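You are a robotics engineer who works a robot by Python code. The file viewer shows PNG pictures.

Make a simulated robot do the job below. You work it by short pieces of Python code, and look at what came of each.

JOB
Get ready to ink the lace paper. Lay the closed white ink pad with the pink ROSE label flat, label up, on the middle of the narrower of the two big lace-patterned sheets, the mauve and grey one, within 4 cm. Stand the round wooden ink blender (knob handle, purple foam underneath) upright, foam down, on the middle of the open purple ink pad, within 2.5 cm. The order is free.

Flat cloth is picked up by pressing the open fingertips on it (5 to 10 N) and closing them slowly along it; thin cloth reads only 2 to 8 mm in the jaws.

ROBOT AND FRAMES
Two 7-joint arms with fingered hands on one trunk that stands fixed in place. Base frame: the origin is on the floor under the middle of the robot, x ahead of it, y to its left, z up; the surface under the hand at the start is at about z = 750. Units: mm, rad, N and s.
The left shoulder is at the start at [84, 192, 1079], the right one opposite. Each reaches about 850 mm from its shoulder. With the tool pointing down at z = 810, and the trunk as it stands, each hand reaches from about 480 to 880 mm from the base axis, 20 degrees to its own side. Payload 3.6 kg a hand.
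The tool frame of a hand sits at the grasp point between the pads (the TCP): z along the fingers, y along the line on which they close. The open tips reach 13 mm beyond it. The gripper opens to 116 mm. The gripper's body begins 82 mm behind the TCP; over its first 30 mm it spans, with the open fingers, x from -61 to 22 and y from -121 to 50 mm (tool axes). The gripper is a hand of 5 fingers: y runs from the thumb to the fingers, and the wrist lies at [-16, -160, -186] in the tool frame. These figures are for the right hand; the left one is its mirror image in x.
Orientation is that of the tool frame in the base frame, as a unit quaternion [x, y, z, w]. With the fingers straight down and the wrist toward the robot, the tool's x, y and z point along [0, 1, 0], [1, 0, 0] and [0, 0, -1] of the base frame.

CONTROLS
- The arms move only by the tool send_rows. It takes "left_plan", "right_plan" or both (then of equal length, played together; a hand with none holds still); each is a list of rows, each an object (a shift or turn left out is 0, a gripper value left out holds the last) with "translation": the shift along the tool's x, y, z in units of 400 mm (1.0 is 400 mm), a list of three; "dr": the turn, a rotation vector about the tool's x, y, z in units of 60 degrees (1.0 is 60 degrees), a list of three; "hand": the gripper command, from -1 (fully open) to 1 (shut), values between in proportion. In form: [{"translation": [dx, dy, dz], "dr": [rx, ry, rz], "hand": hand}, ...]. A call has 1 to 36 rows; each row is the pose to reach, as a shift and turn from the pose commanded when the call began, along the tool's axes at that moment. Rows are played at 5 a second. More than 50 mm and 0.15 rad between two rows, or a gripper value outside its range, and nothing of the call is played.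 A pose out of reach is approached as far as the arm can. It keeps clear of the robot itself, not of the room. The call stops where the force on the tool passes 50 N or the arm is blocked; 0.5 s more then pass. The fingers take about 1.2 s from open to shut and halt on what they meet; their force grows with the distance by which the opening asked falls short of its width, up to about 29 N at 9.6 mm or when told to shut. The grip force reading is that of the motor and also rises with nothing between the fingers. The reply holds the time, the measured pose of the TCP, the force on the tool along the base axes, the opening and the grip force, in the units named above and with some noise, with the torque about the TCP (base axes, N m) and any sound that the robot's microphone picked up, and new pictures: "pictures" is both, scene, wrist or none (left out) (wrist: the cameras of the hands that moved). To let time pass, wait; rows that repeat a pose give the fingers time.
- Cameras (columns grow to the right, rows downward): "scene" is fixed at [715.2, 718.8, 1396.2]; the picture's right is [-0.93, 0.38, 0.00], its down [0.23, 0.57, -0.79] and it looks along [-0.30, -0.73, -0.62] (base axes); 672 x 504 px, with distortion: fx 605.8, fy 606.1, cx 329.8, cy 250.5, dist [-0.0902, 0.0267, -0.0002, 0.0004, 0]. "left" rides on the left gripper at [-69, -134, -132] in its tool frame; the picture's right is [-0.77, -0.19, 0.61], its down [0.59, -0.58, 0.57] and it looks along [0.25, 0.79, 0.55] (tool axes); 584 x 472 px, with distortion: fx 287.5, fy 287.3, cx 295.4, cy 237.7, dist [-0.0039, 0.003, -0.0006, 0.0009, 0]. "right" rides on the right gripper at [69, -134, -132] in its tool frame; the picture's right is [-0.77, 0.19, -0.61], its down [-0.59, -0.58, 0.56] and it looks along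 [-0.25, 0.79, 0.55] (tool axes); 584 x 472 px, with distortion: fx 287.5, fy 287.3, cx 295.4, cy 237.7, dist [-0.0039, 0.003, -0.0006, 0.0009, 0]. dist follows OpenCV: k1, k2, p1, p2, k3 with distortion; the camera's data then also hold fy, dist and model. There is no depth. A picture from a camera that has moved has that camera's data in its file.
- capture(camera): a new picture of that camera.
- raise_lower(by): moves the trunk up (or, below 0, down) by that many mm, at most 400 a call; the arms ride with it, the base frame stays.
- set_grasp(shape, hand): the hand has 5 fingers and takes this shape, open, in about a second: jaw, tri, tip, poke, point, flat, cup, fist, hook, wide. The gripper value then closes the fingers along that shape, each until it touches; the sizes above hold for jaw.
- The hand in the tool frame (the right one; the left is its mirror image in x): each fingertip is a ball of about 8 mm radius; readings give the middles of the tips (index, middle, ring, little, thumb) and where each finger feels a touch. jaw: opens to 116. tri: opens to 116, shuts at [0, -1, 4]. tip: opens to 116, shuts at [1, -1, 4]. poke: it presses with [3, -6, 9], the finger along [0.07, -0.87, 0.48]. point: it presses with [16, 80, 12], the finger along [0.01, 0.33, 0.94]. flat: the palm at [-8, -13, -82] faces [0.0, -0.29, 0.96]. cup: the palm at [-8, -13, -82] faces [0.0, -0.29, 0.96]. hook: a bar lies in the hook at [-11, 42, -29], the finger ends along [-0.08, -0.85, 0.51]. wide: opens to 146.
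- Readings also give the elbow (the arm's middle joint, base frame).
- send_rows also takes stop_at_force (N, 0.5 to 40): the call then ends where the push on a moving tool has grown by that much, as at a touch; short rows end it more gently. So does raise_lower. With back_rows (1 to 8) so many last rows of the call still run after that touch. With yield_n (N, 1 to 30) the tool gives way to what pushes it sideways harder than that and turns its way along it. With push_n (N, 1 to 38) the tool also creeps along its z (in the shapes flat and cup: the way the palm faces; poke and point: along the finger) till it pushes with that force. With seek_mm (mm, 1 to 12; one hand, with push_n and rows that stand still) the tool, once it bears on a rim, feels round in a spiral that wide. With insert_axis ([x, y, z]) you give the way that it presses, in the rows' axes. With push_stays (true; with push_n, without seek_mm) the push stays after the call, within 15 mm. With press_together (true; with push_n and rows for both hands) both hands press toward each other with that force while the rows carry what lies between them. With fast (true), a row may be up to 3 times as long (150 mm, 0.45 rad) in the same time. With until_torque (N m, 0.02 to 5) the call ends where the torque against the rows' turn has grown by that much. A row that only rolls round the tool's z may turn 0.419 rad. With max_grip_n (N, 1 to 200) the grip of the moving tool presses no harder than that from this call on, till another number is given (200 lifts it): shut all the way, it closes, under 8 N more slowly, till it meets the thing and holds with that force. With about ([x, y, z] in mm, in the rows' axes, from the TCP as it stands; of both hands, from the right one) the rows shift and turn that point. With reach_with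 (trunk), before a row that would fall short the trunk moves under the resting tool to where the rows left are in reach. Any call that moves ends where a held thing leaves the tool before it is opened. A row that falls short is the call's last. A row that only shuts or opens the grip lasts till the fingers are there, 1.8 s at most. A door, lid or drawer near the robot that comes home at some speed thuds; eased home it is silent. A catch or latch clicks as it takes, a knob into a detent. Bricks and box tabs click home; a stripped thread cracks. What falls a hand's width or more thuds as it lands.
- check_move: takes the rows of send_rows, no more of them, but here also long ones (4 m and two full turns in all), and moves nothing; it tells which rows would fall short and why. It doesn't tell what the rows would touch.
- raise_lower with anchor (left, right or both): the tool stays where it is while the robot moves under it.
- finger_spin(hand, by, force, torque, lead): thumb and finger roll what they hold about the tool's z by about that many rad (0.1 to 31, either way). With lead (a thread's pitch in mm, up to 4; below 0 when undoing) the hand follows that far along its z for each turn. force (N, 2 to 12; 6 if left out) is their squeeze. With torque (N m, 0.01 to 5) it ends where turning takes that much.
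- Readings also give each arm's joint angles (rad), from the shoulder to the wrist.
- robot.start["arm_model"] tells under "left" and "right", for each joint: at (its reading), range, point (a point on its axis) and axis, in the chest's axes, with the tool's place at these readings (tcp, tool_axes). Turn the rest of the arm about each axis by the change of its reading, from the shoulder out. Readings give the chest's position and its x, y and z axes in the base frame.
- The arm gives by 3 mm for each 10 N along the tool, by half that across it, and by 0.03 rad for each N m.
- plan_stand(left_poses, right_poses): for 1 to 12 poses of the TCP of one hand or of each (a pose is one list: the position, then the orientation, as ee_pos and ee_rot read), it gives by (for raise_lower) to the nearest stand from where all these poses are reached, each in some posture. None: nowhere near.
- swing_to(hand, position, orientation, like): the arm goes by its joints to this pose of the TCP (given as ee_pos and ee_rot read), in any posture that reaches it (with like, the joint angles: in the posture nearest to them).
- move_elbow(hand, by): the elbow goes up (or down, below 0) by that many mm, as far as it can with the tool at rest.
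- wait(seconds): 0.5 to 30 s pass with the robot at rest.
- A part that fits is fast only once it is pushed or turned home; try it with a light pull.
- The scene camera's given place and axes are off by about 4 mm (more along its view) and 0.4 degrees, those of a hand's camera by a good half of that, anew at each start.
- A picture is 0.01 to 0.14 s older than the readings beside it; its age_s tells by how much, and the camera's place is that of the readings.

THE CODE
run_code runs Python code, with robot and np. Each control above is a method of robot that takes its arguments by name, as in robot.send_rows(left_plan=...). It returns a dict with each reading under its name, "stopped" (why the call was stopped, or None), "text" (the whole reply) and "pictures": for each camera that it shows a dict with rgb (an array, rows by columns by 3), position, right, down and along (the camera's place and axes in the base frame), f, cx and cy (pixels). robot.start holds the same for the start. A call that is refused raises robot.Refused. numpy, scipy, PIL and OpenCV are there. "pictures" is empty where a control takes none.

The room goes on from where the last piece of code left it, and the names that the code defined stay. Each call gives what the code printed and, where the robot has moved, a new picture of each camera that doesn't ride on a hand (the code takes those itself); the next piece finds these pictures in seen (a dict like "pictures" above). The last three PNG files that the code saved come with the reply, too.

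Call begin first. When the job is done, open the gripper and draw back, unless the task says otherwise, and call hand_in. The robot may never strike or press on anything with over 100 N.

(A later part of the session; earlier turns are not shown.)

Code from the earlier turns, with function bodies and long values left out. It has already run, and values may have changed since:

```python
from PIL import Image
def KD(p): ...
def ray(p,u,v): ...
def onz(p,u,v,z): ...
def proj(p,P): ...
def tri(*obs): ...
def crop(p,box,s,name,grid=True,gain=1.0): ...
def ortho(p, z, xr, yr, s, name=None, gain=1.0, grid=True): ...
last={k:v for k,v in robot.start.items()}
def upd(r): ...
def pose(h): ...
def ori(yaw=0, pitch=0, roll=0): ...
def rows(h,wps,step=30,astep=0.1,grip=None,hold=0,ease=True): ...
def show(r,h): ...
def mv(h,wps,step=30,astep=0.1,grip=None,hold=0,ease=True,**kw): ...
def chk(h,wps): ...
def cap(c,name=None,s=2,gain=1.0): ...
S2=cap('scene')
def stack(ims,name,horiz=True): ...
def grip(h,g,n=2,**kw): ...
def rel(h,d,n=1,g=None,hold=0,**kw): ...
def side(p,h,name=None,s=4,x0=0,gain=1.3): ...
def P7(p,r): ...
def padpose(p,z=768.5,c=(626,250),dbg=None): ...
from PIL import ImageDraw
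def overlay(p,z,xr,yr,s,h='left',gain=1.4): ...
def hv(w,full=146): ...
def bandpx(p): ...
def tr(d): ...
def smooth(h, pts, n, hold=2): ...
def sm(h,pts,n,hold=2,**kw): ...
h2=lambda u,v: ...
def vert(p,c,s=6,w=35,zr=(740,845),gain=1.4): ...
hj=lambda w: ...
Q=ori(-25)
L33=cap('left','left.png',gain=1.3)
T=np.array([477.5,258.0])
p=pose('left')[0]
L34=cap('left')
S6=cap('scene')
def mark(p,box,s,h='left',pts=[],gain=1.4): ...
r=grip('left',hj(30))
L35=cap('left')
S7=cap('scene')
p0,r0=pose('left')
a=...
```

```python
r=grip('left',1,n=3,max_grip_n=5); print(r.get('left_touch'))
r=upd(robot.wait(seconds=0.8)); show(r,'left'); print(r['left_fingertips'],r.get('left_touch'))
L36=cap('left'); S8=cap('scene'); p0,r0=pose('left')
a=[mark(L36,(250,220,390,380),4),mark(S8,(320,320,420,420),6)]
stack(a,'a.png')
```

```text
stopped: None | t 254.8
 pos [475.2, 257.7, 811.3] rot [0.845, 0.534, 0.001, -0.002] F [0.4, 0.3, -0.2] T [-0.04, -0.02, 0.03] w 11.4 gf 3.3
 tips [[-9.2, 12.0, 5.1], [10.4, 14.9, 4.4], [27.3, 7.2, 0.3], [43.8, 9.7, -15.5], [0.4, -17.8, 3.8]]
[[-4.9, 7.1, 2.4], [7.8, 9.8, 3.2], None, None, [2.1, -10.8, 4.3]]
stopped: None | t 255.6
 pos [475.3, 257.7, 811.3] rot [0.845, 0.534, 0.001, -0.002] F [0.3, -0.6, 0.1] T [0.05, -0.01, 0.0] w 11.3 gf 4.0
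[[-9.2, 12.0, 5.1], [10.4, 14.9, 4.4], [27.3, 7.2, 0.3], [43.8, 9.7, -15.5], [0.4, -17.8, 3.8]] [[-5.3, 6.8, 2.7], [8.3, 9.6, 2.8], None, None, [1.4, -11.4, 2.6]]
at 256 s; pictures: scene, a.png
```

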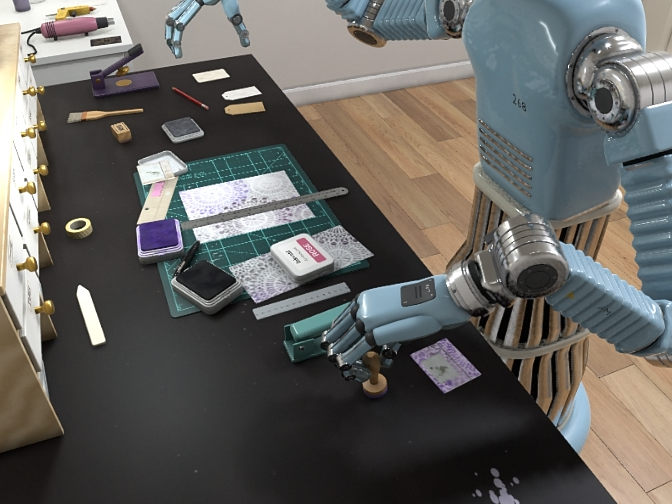

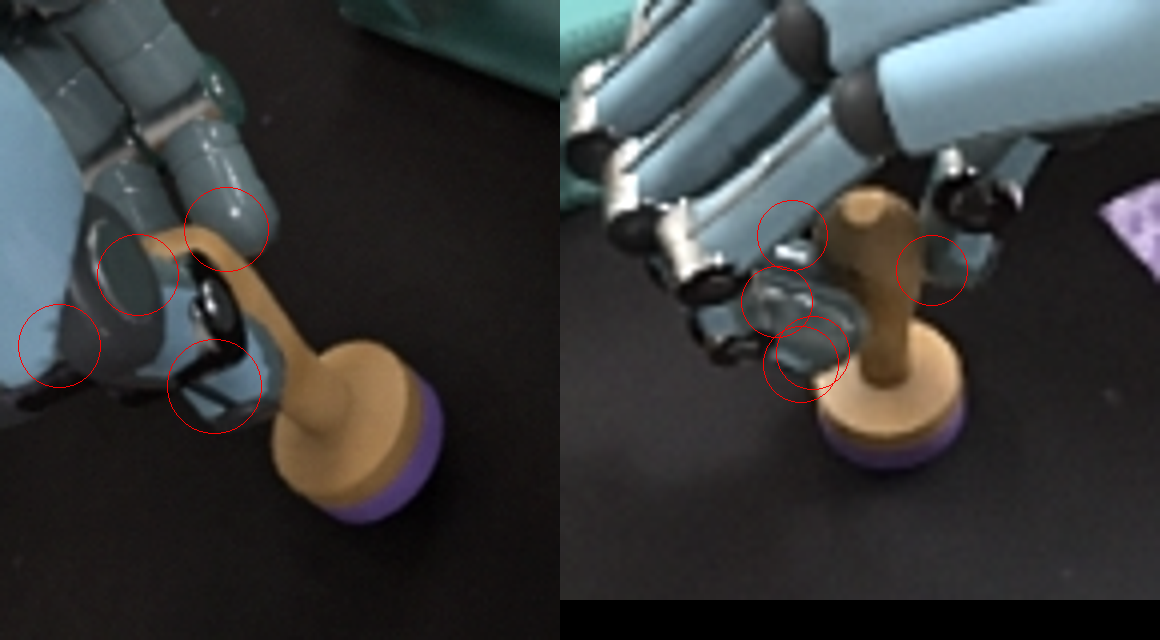

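```python
def foam(p):
    im=p['rgb'].astype(float); m=(im[...,2]>im[...,1]*1.35)&(im[...,2]>im[...,0]*1.15)&(im[...,2]>35); m[:290]=0;m[365:]=0;m[:,:310]=0;m[:,375:]=0
    v,u=np.nonzero(m); return round(u.mean(),2),round(v.mean(),2),len(u)
print(foam(L36))
r=rel('left',(0,0,8),n=4,hold=4); print(foam(cap('left')))
r=upd(robot.wait(seconds=2)); show(r,'left'); print(r['left_fingertips'],r.get('left_touch'))
L37=cap('left'); S9=cap('scene'); print(foam(L37))
crop(L37,(270,250,390,370),7,'c1.png',gain=1.5); crop(S9,(340,330,410,410),10,'c2.png',gain=1.4)
```

```text
(np.float64(351.55), np.float64(336.83), 208)
stopped: None | t 257.3
 pos [474.8, 258.0, 818.2] rot [0.845, 0.534, 0.001, -0.002] F [0.8, -0.6, -0.6] T [-0.02, 0.01, -0.01] w 11.3 gf 3.7
 touch [[-4.2, 6.6, 2.7], [8.1, 10.6, 2.4], None, None, [2.2, -10.4, 2.1]]
(np.float64(351.35), np.float64(336.96), 218)
stopped: None | t 259.3
 pos [474.8, 257.9, 818.1] rot [0.845, 0.534, 0.001, -0.002] F [0.2, -0.8, -0.1] T [0.0, -0.01, -0.03] w 11.3 gf 3.3
[[-9.2, 12.0, 5.1], [10.4, 14.9, 4.4], [27.3, 7.2, 0.3], [43.8, 9.7, -15.5], [0.4, -17.8, 3.8]] [[-5.8, 6.2, 3.0], [8.0, 10.0, 2.6], None, None, [1.6, -11.7, 3.2]]
(np.float64(351.49), np.float64(336.98), 216)
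at 259 s; pictures: scene, c1.png, c2.png
```

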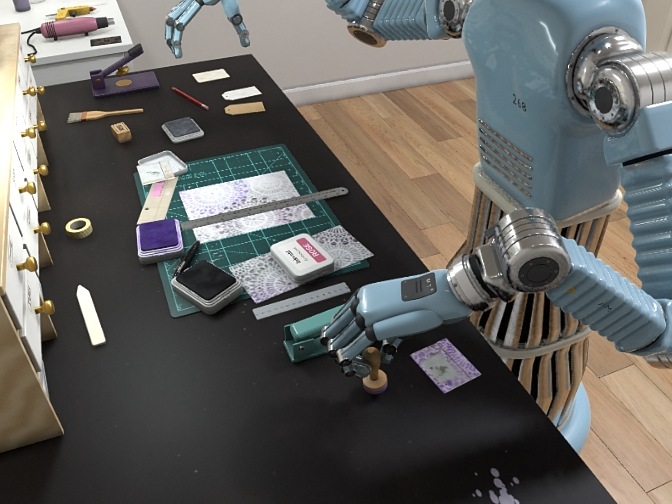

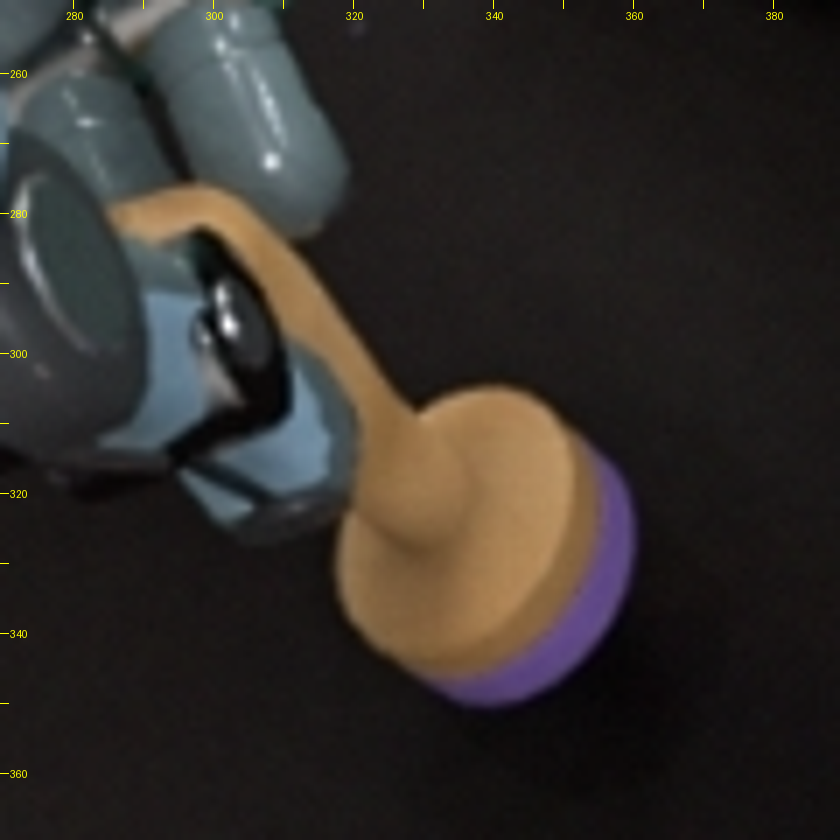

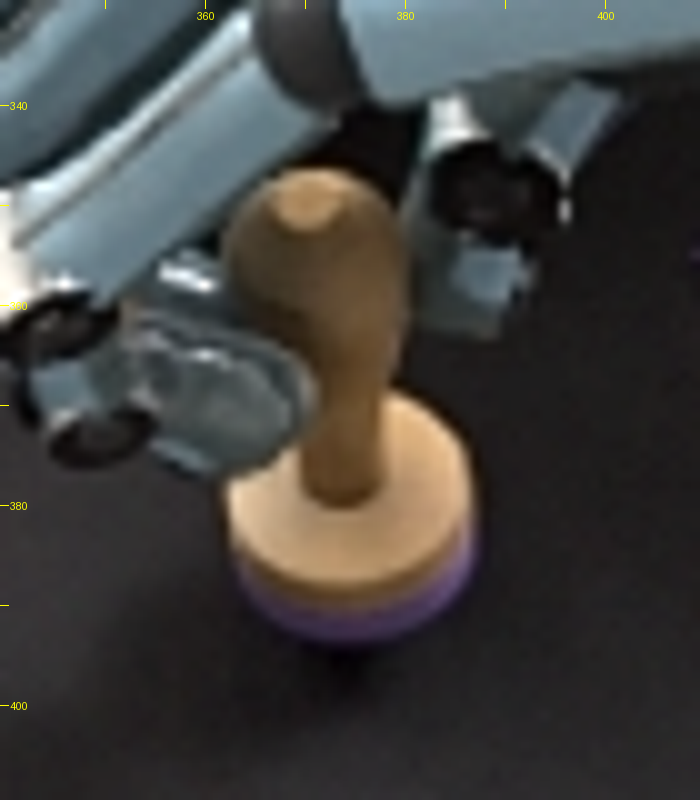

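```python
p0,r0=pose('left')
pb=np.array([475.3,257.7,811.4])
Xb,e1=tri((L35,335.9,320.1),(S7,369.5,383.8)); Xa,e2=tri((L37,334.5,324.3),(S9,374.3,378.0))
db=r0.inv().apply(Xb-pb); da=r0.inv().apply(Xa-p0); print(db,da,da-db,e1,e2)
C=np.array([[-5.2,6.6],[8.05,10.0],[1.8,-11.1]]); A=2*(C[1:]-C[0]); b=(C[1:]**2).sum(1)-(C[0]**2).sum(); k=np.linalg.solve(A,b); print('knob',k,np.linalg.norm(C[0]-k))
print('disc before (left cam at z=764)',r0.inv().apply(onz(L35,335.9,320.1,764)-pb))
# top shift in scene
tb=onz(S7,370.5,355.5,822); ta=onz(S9,370.3,349.3,822+6.7); print('top shift',r0.inv().apply((ta-p0)-(tb-pb)))
```

```text
[-3.20349139 -3.40059404 45.75682987] [-1.85230662 -8.58898188 38.83307301] [ 1.35118477 -5.18838784 -6.92375685] [np.float64(0.984748732190512), np.float64(0.9847487321904941)] [np.float64(0.9707930670459558), np.float64(0.9707930670459622)]
knob [ 3.59484032 -0.15599535] 11.090206916088741
disc before (left cam at z=764) [-2.92025951 -1.12450164 47.39189426]
top shift [-4.31835392  1.09751103 -0.01907519]
at 259 s; pictures: none, as the robot has not moved
```

```python
Q2=ori(-30,-6.3)
chk('left',[((478,258,900),ori(-25,-6.3)),((600,120,900),Q2),((680,-160,870),Q2),((680,-160,830),Q2)])
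r=sm('left',[((478,258,895),ori(-25,-6.3))],12); print(foam(cap('left')))
if not r['stopped']:
    r=sm('left',[((590,120,900),Q2),((672,-130,890),Q2),((680,-160,870),Q2)],33,hold=3)
L38=cap('left','left.png',gain=1.3); S10=cap('scene')
crop(S10,(110,140,230,280),6,'c2.png',gain=1.3)
```

```text
every row is in reach
left fingertips at the last pose, as now bent (base frame): [[688.0, -173.0, 829.0], [700.0, -158.0, 829.0], [701.0, -139.0, 833.0], [710.0, -125.0, 850.0], [666.0, -150.0, 827.0]]
stopped: None | t 262.2
 pos [478.2, 257.8, 896.1] rot [0.841, 0.538, 0.03, 0.047] F [0.5, 0.2, -0.1] T [-0.02, 0.01, 0.01] w 11.3 gf 3.2
 touch [[-4.4, 7.3, 3.8], [8.1, 10.1, 3.1], None, None, [2.4, -11.2, 3.5]] elbow [121.2, 417.0, 865.0]
(np.float64(351.61), np.float64(336.97), 240)
stopped: None | t 270.1
 pos [679.4, -159.5, 871.7] rot [0.865, 0.499, 0.028, 0.048] F [1.0, -0.5, -0.7] T [-0.02, 0.01, -0.01] w 11.3 gf 3.4
 touch [[-6.0, 6.7, 2.7], [8.0, 9.8, 2.3], None, None, [1.9, -11.8, 2.9]] elbow [371.9, 167.0, 939.0]
at 270 s; pictures: scene, left.png, c2.png
```

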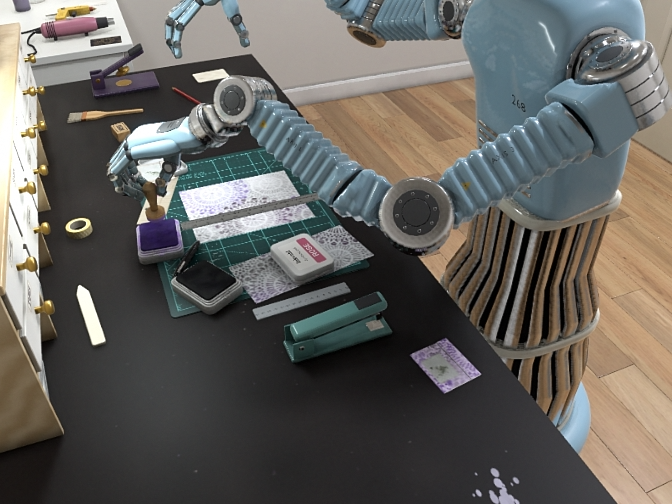

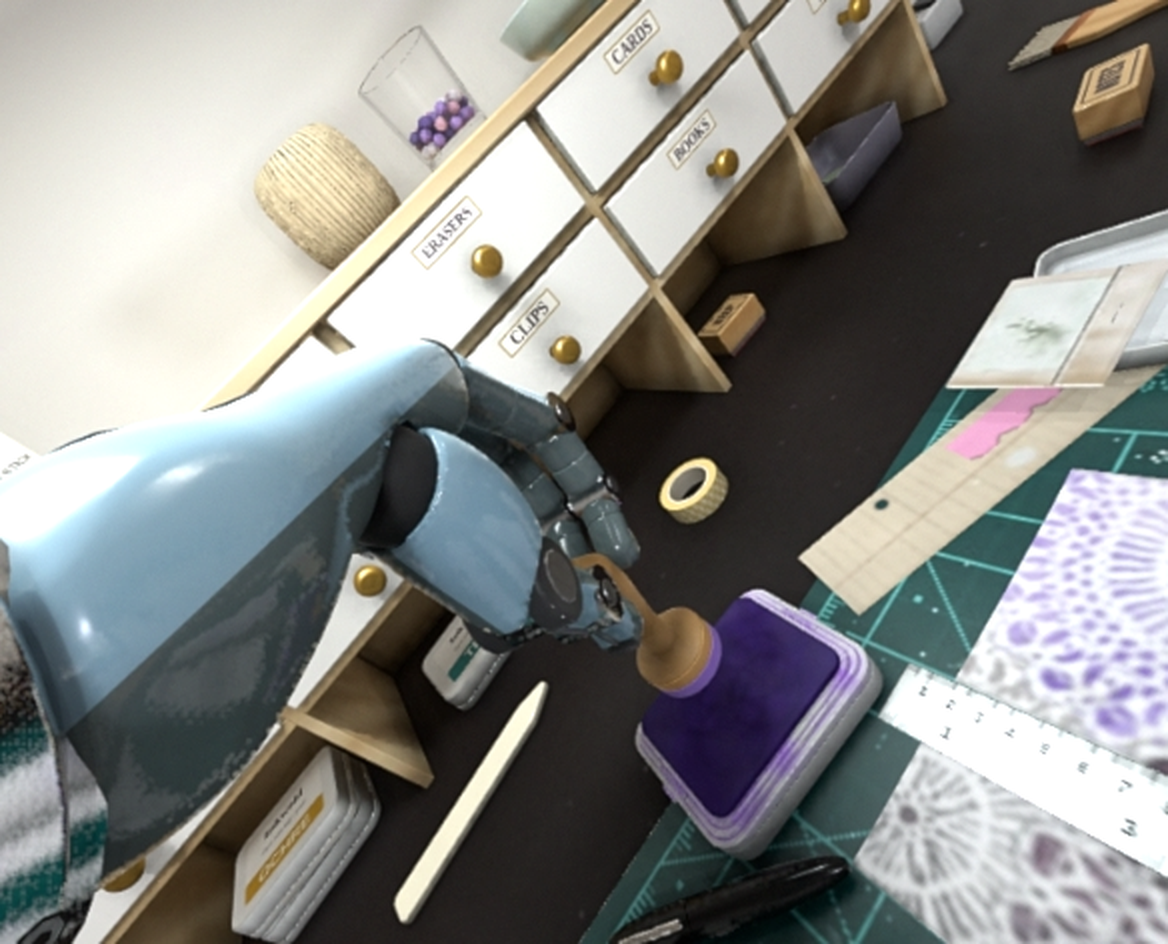

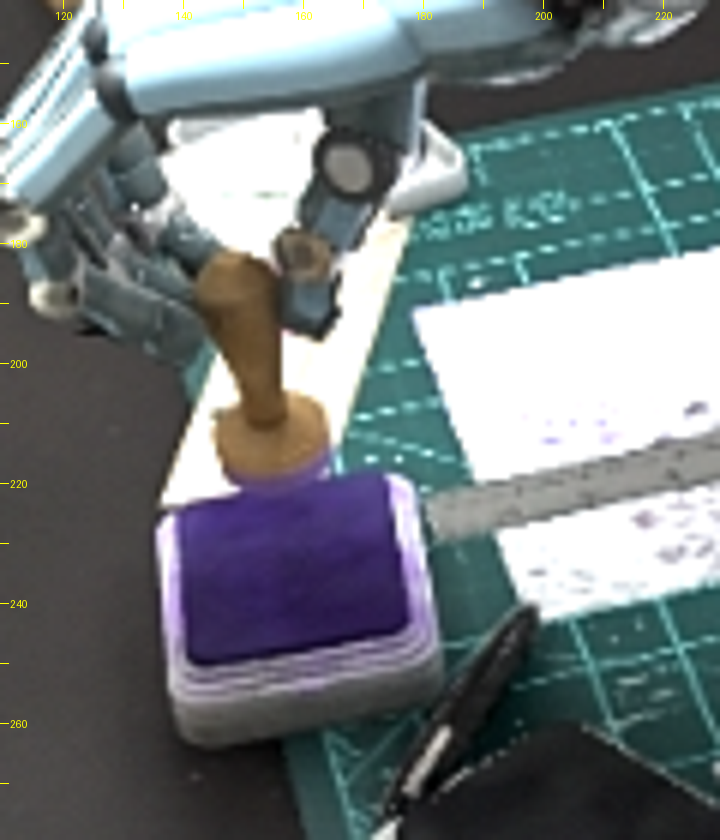

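```python
p0,r0=pose('left')
X,e=tri((L38,334.5,324.3),(S10,154.7,212.5)); print('disc',X,e)
print('vertical would put top at',proj(S10,X+[0,0,58])-proj(S10,X)+[154.7,212.5],'seen about (148.7,183.5)')
print('knob silhouette', proj(S10,X+[0,0,46])-proj(S10,X)+[154.7,212.5])
im=ortho(L38,779,(620,740),(-220,-100),5,gain=1.2); d=ImageDraw.Draw(im); u=(-100-X[1])*5; v=(740-X[0])*5; d.ellipse([u-77,v-77,u+77,v+77],outline=(0,255,0)); im.save('a.png')
```

```text
disc [ 674.12493625 -158.61453637  829.78259493] [np.float64(1.7281148648010454), np.float64(1.7281148648008606)]
vertical would put top at [[148.42654666 182.71569493]] seen about (148.7,183.5)
knob silhouette [[149.754293   189.04887482]]
at 270 s; pictures: a.png
```

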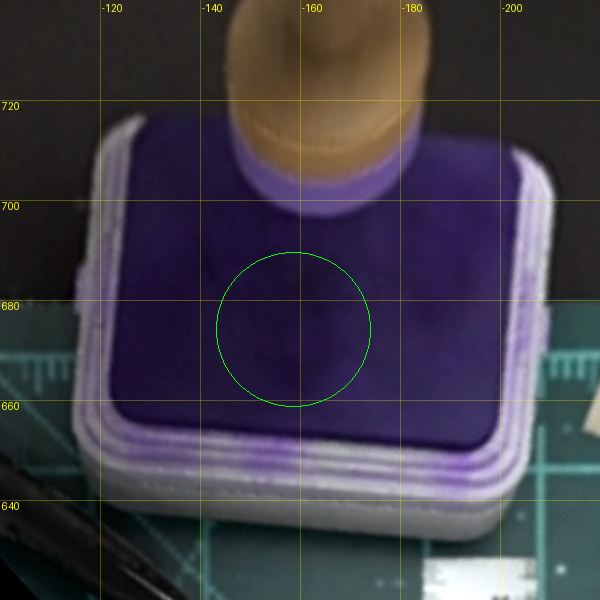

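```python
print(onz(L38,334.5,324.3,830.5))
r=sm('left',[((682.5,-161.5,841),Q2)],8,hold=3)
L39=cap('left','left.png',gain=1.2); S11=cap('scene')
z=pose('left')[0][2]-41
X=onz(L39,334.5,324.3,z); print(X)
im=ortho(L39,779,(620,740),(-220,-100),5,gain=1.2); d=ImageDraw.Draw(im); u=(-100-X[1])*5; v=(740-X[0])*5; d.ellipse([u-77,v-77,u+77,v+77],outline=(0,255,0)); im.save('a.png')
crop(S11,(110,160,230,280),6,'c2.png',gain=1.3)
```

```text
[ 675.59209923 -159.43062789  830.5       ]
stopped: None | t 272.4
 pos [682.8, -160.8, 840.9] rot [0.864, 0.5, 0.028, 0.048] F [0.2, 0.2, -0.3] T [-0.01, -0.01, 0.03] w 11.3 gf 3.5
 touch [[-4.7, 7.5, 2.7], [8.1, 9.7, 3.5], None, None, [2.1, -10.7, 2.9]] elbow [369.4, 171.7, 938.4]
[ 679.07894299 -161.93874653  799.9       ]
at 272 s; pictures: scene, left.png, a.png, c2.png
```

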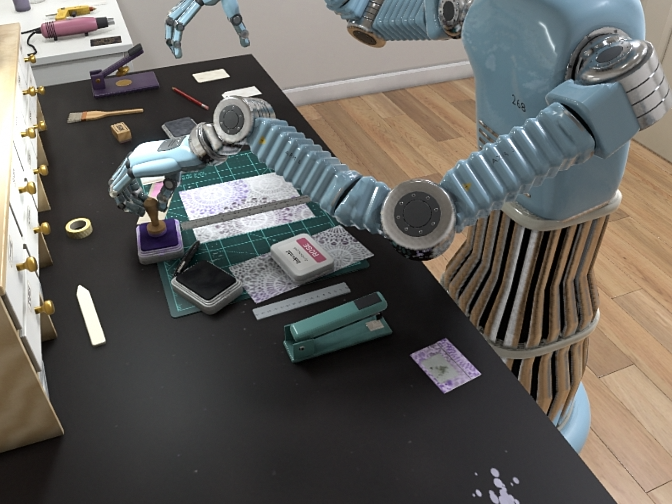

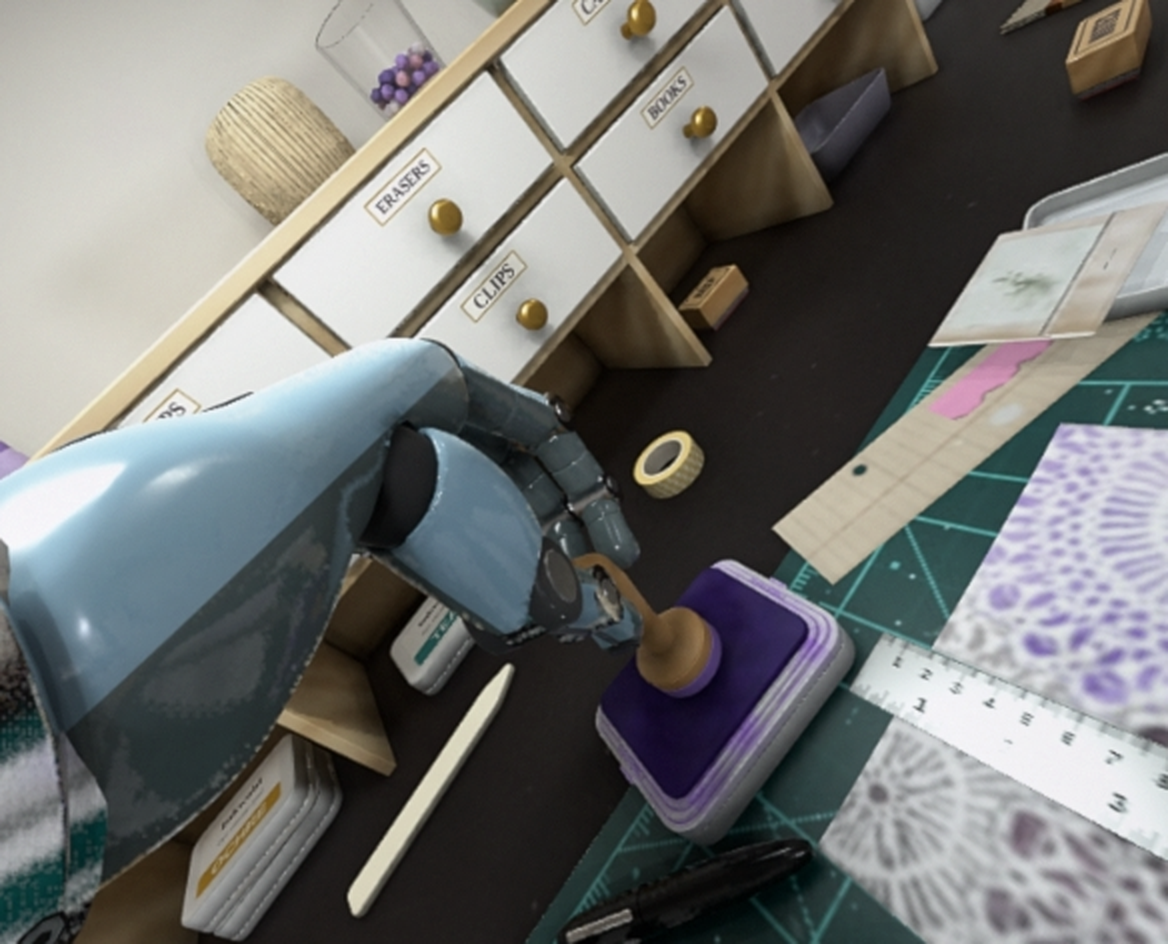

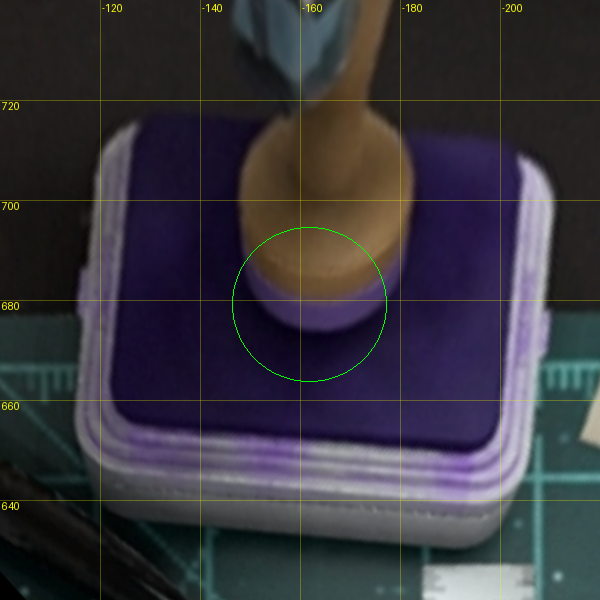

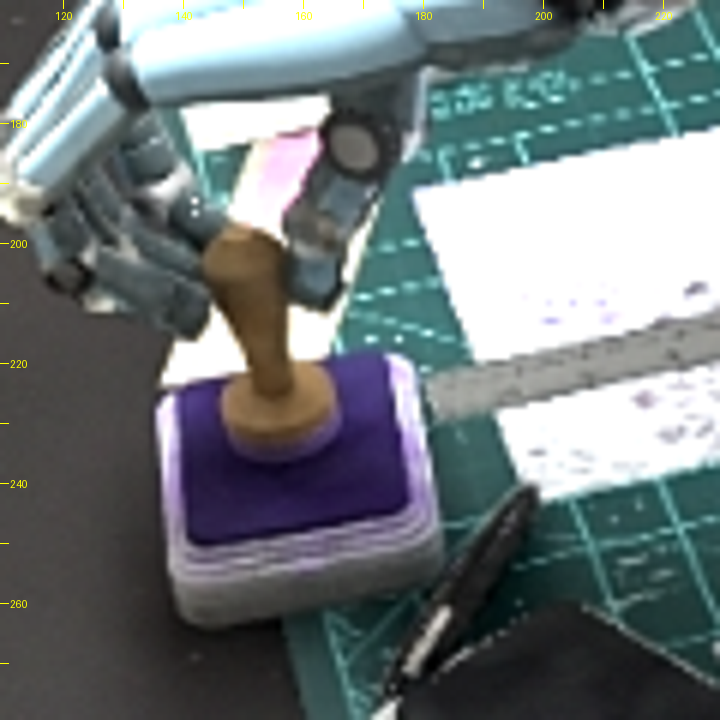

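```python
for i in range(3):
    r=rel('left',(0,0,-4),n=4,hold=2,stop_at_force=1.5)
    w=upd(robot.wait(seconds=0.5)); print('  wait F',w['left_wrist_force'],w['left_ee_pos'])
    if r['stopped'] or w['left_wrist_force'][2]>1.2: break
L40=cap('left'); S12=cap('scene')
ortho(L40,779,(620,740),(-220,-100),5,'a.png',gain=1.2)
crop(S12,(110,160,230,280),6,'c2.png',gain=1.3)
```

```text
stopped: stopped in row 5 (left hand): the force on the tool changed by as much as was asked; the commanded pose now lies on the row's line, as far along as the tool got | t 273.9
 pos [681.1, -162.8, 837.7] rot [0.864, 0.5, 0.028, 0.048] F [0.5, 0.0, 0.0] T [0.0, -0.01, 0.02] w 11.3 gf 3.7
 touch [[-4.7, 7.0, 2.4], [7.8, 9.8, 2.5], None, None, [2.2, -10.5, 3.6]]
  wait F [-0.1, 0.3, 1.2] [681.5, -162.7, 837.6]
at 274 s; pictures: scene, a.png, c2.png
```

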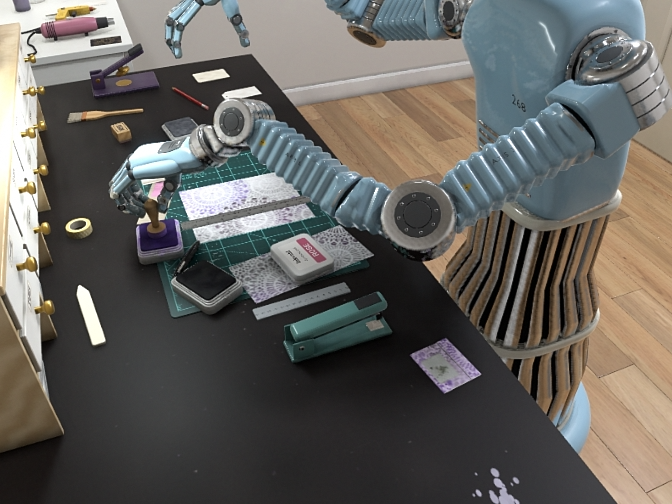

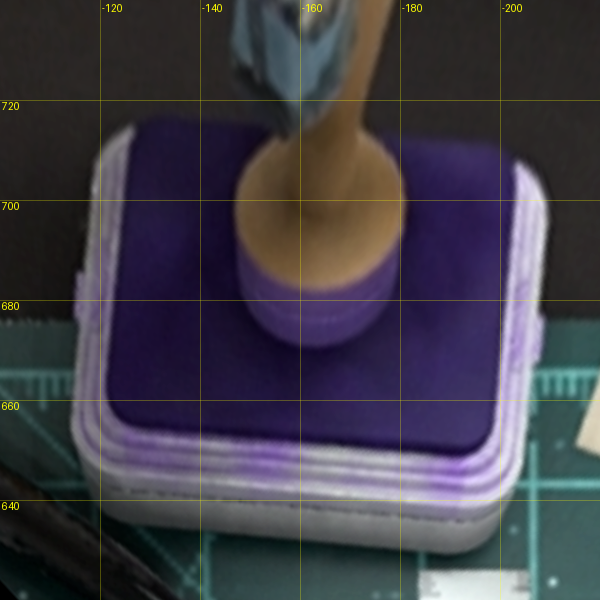

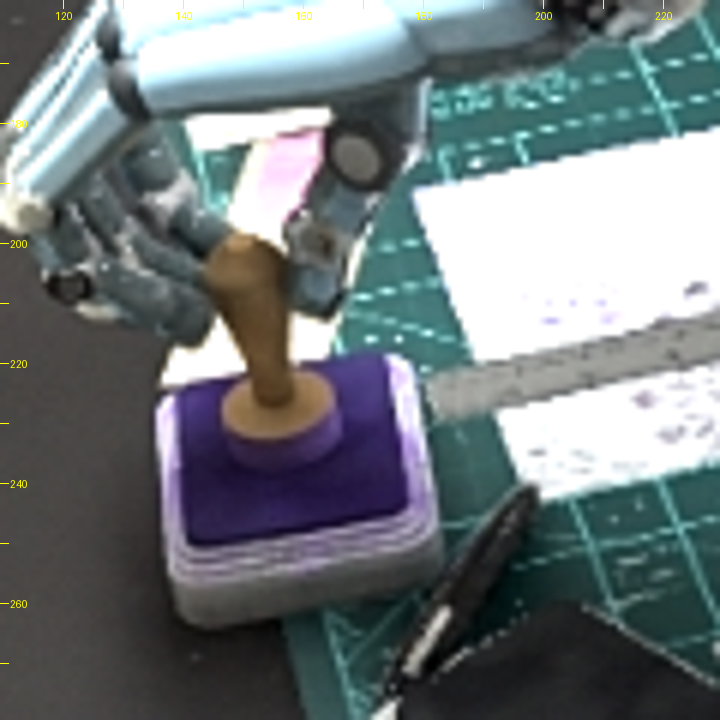

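```python
pl=[{'hand':hj(w)} for w in (16,20,24,28,34,42,52,62,62)]
r=upd(robot.send_rows(left_plan=pl)); show(r,'left'); print(r['left_fingertips'],r.get('left_touch'))
r=upd(robot.wait(seconds=1))
L41=cap('left'); S13=cap('scene')
ortho(L41,779,(620,740),(-220,-100),5,'a.png',gain=1.2)
crop(S13,(110,160,230,280),6,'c2.png',gain=1.3)
```

```text
stopped: None | t 278.4
 pos [681.2, -162.8, 837.6] rot [0.864, 0.5, 0.028, 0.048] F [0.7, -0.1, 0.4] T [0.0, 0.01, -0.03] w 61.5 gf 0.0
[[-9.7, 37.6, 5.4], [10.4, 39.0, 5.8], [28.3, 38.8, -0.2], [43.8, 41.9, -16.1], [0.9, -38.8, 4.5]] None
at 279 s; pictures: scene, a.png, c2.png
```

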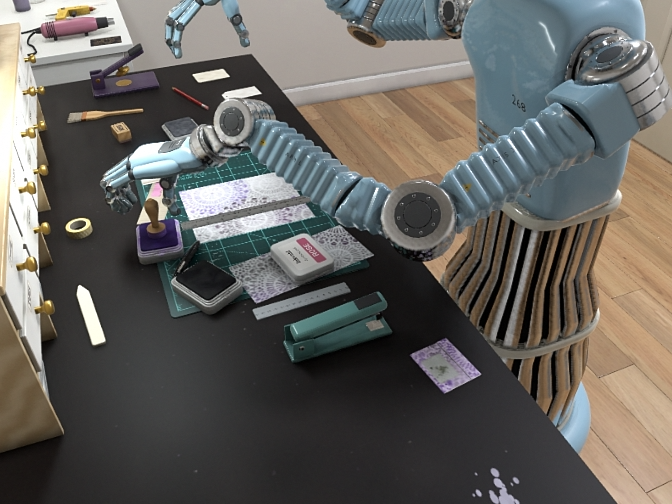

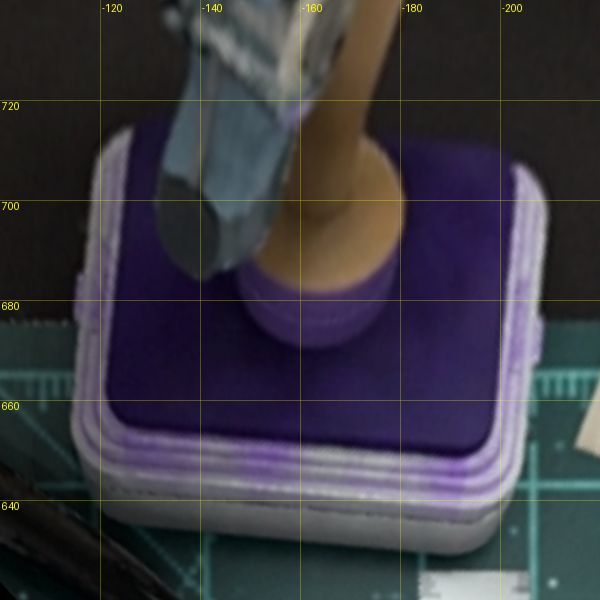

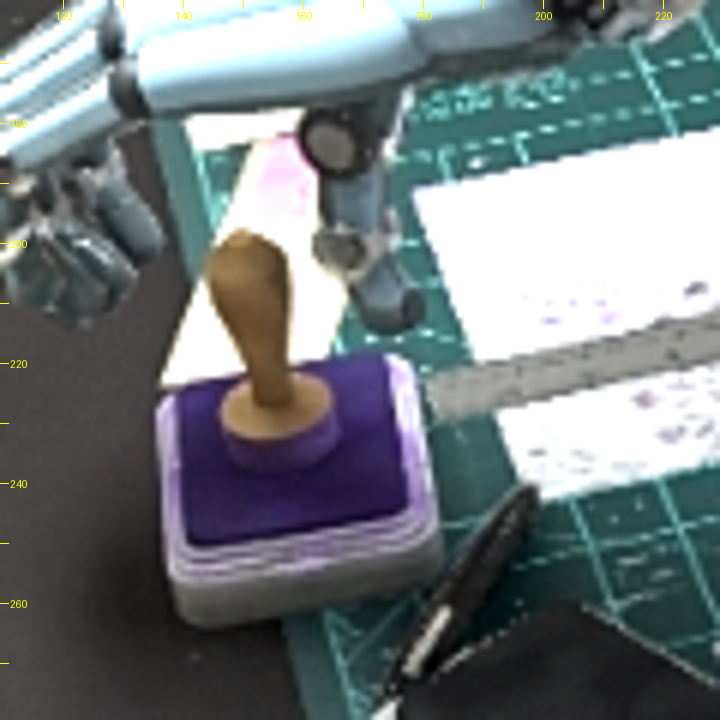

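```python
p=pose('left')[0]
sm('left',[((p[0],p[1],910),Q2)],10)
sm('left',[((610,-30,950),ori(-25))],14,hold=2)
L42=cap('left','left.png',gain=1.2)
sm('left',[((540,200,990),ori(-10)),((430,430,1020),ori(0))],26)
grip('left',-1,max_grip_n=200)
upd(robot.wait(seconds=3))
SF=cap('scene')
X,e=tri((L42,*proj(L42,[682,-162,792])[0]),(SF,*proj(SF,[682,-162,792])[0]))
stack([Image.fromarray(SF['rgb']).resize((1008,756),Image.LANCZOS),Image.fromarray(np.clip(np.abs(SF['rgb'].astype(int)-S2['rgb'].astype(int))*3,0,255).astype(np.uint8)).resize((1008,756))],'a.png')
stack([ortho(L42,779,(620,740),(-220,-100),4,gain=1.2),ortho(SF,779,(620,740),(-230,-110),4,gain=1.2),ortho(SF,753,(320,620),(-150,90),1.6)],'b.png')
print(padpose(SF,772,c=(465,-30)))
```

```text
stopped: None | t 282.0
 pos [681.9, -160.8, 910.8] rot [0.864, 0.5, 0.028, 0.048] F [-1.2, -0.1, -0.6] T [0.0, 0.03, 0.02] w 61.5 gf 0.1
 touch None elbow [386.6, 167.8, 971.6]
stopped: None | t 285.3
 pos [611.5, -31.5, 948.2] rot [0.845, 0.535, 0.0, 0.002] F [-0.1, 0.0, 0.2] T [0.03, -0.03, 0.01] w 61.5 gf 0.0
 touch None elbow [374.7, 267.6, 965.8]
stopped: None | t 291.4
 pos [427.4, 430.3, 1022.1] rot [0.707, 0.707, -0.001, -0.002] F [0.0, -0.1, -0.1] T [-0.04, 0.0, 0.0] w 61.5 gf 0.1
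 touch None elbow [102.3, 488.9, 976.1]
stopped: None | t 292.7
 pos [427.2, 430.4, 1022.3] rot [0.707, 0.707, -0.001, -0.002] F [-0.1, -0.4, -0.7] T [0.01, -0.02, 0.03] w 115.5 gf 0.1
 tips [[-8.2, 64.9, 5.0], [9.9, 65.7, 3.9], [27.6, 65.4, -0.1], [43.6, 66.0, -20.1], [0.0, -67.5, 4.4]]
(array([443.15997314, -34.62647247]), 70.93822479248047, 15.95242977142334, 100.74772548675537)
at 296 s; pictures: scene, left.png, b.png
```

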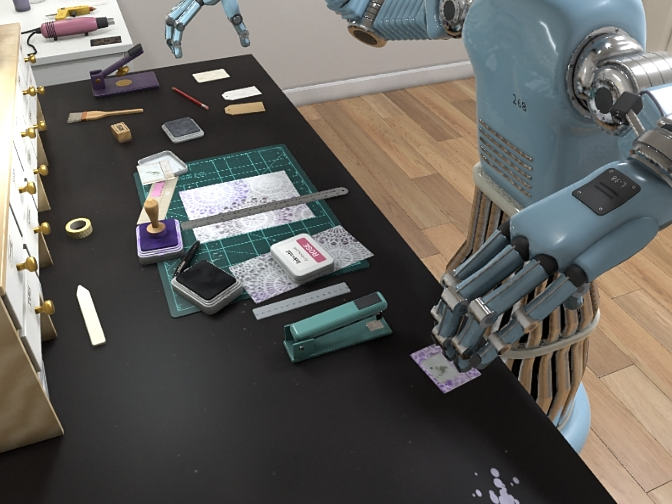

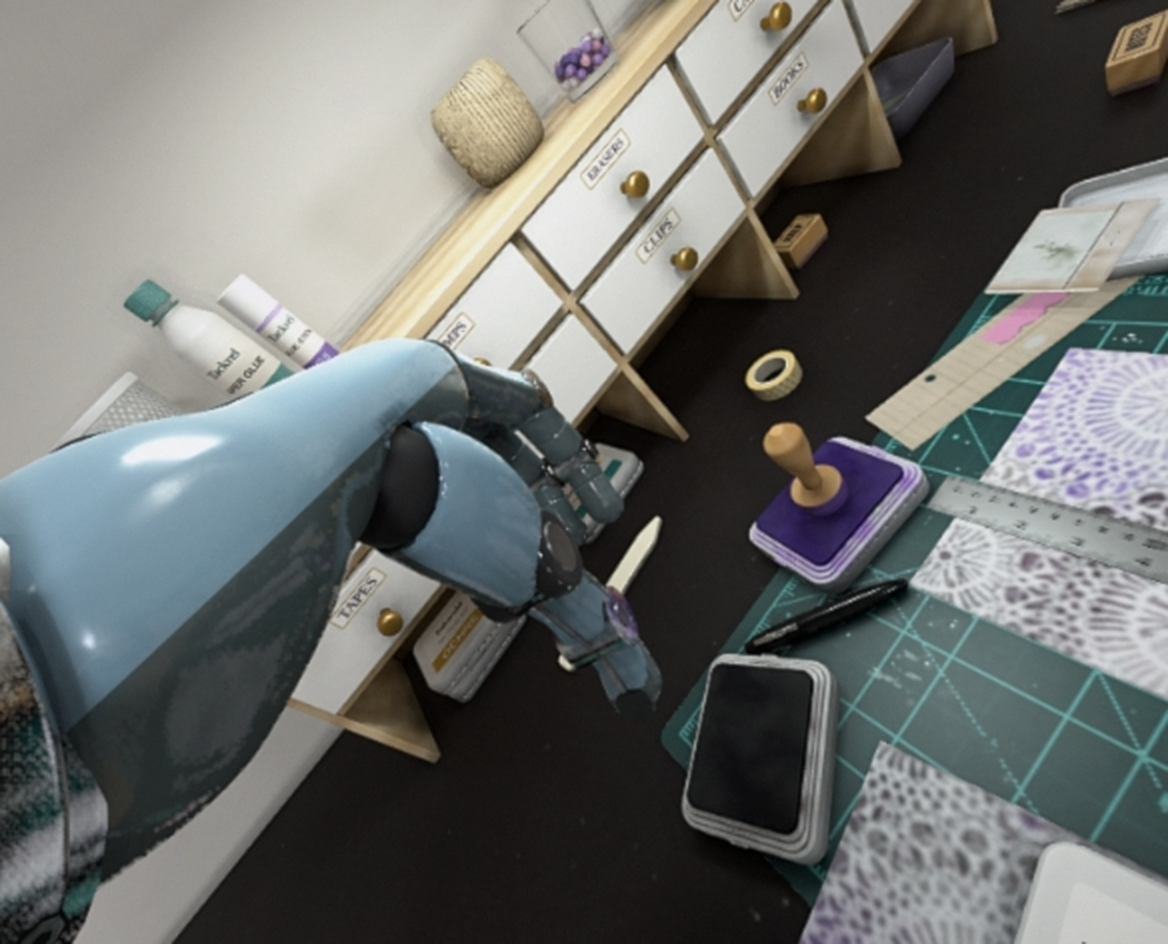

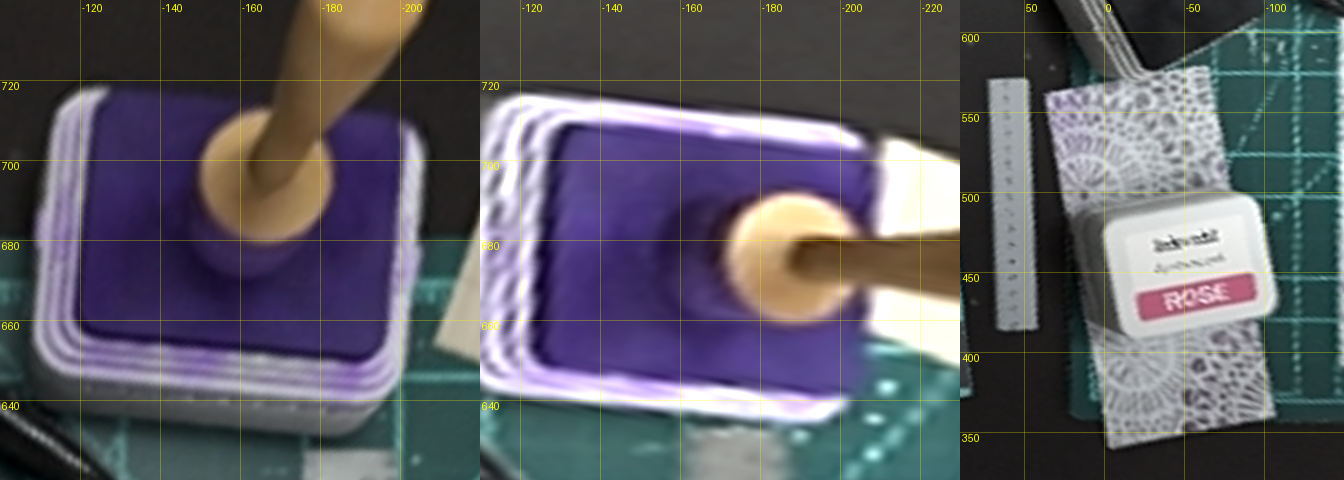

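View /workdir/runs/start0/a.png

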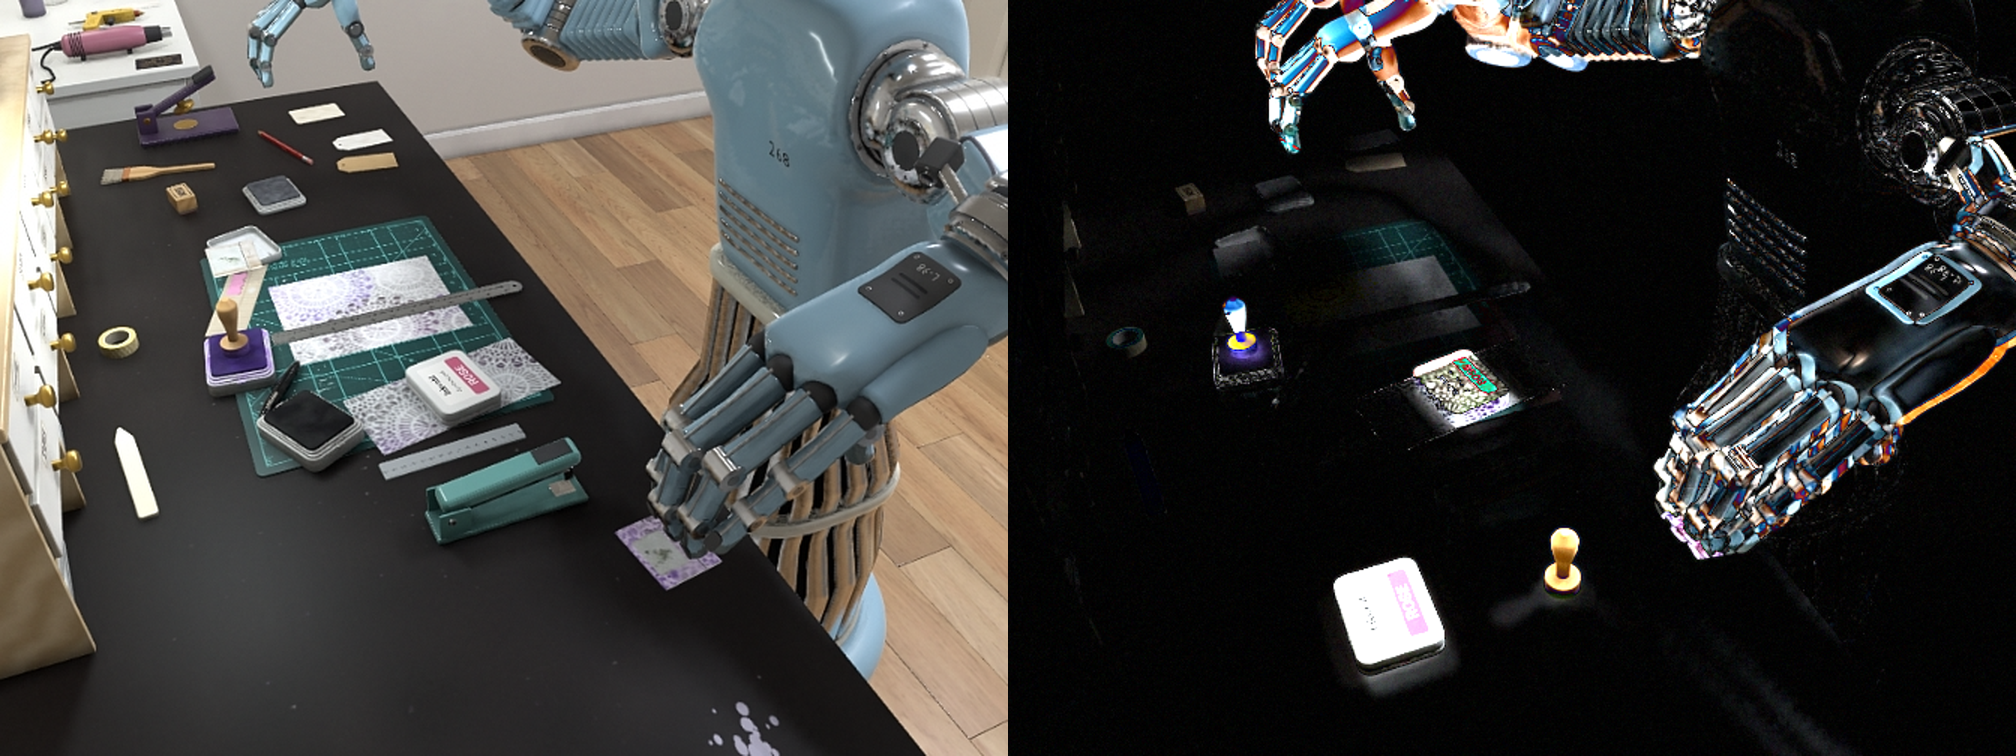

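Request:
hand_in()

```text
Handed in.
```

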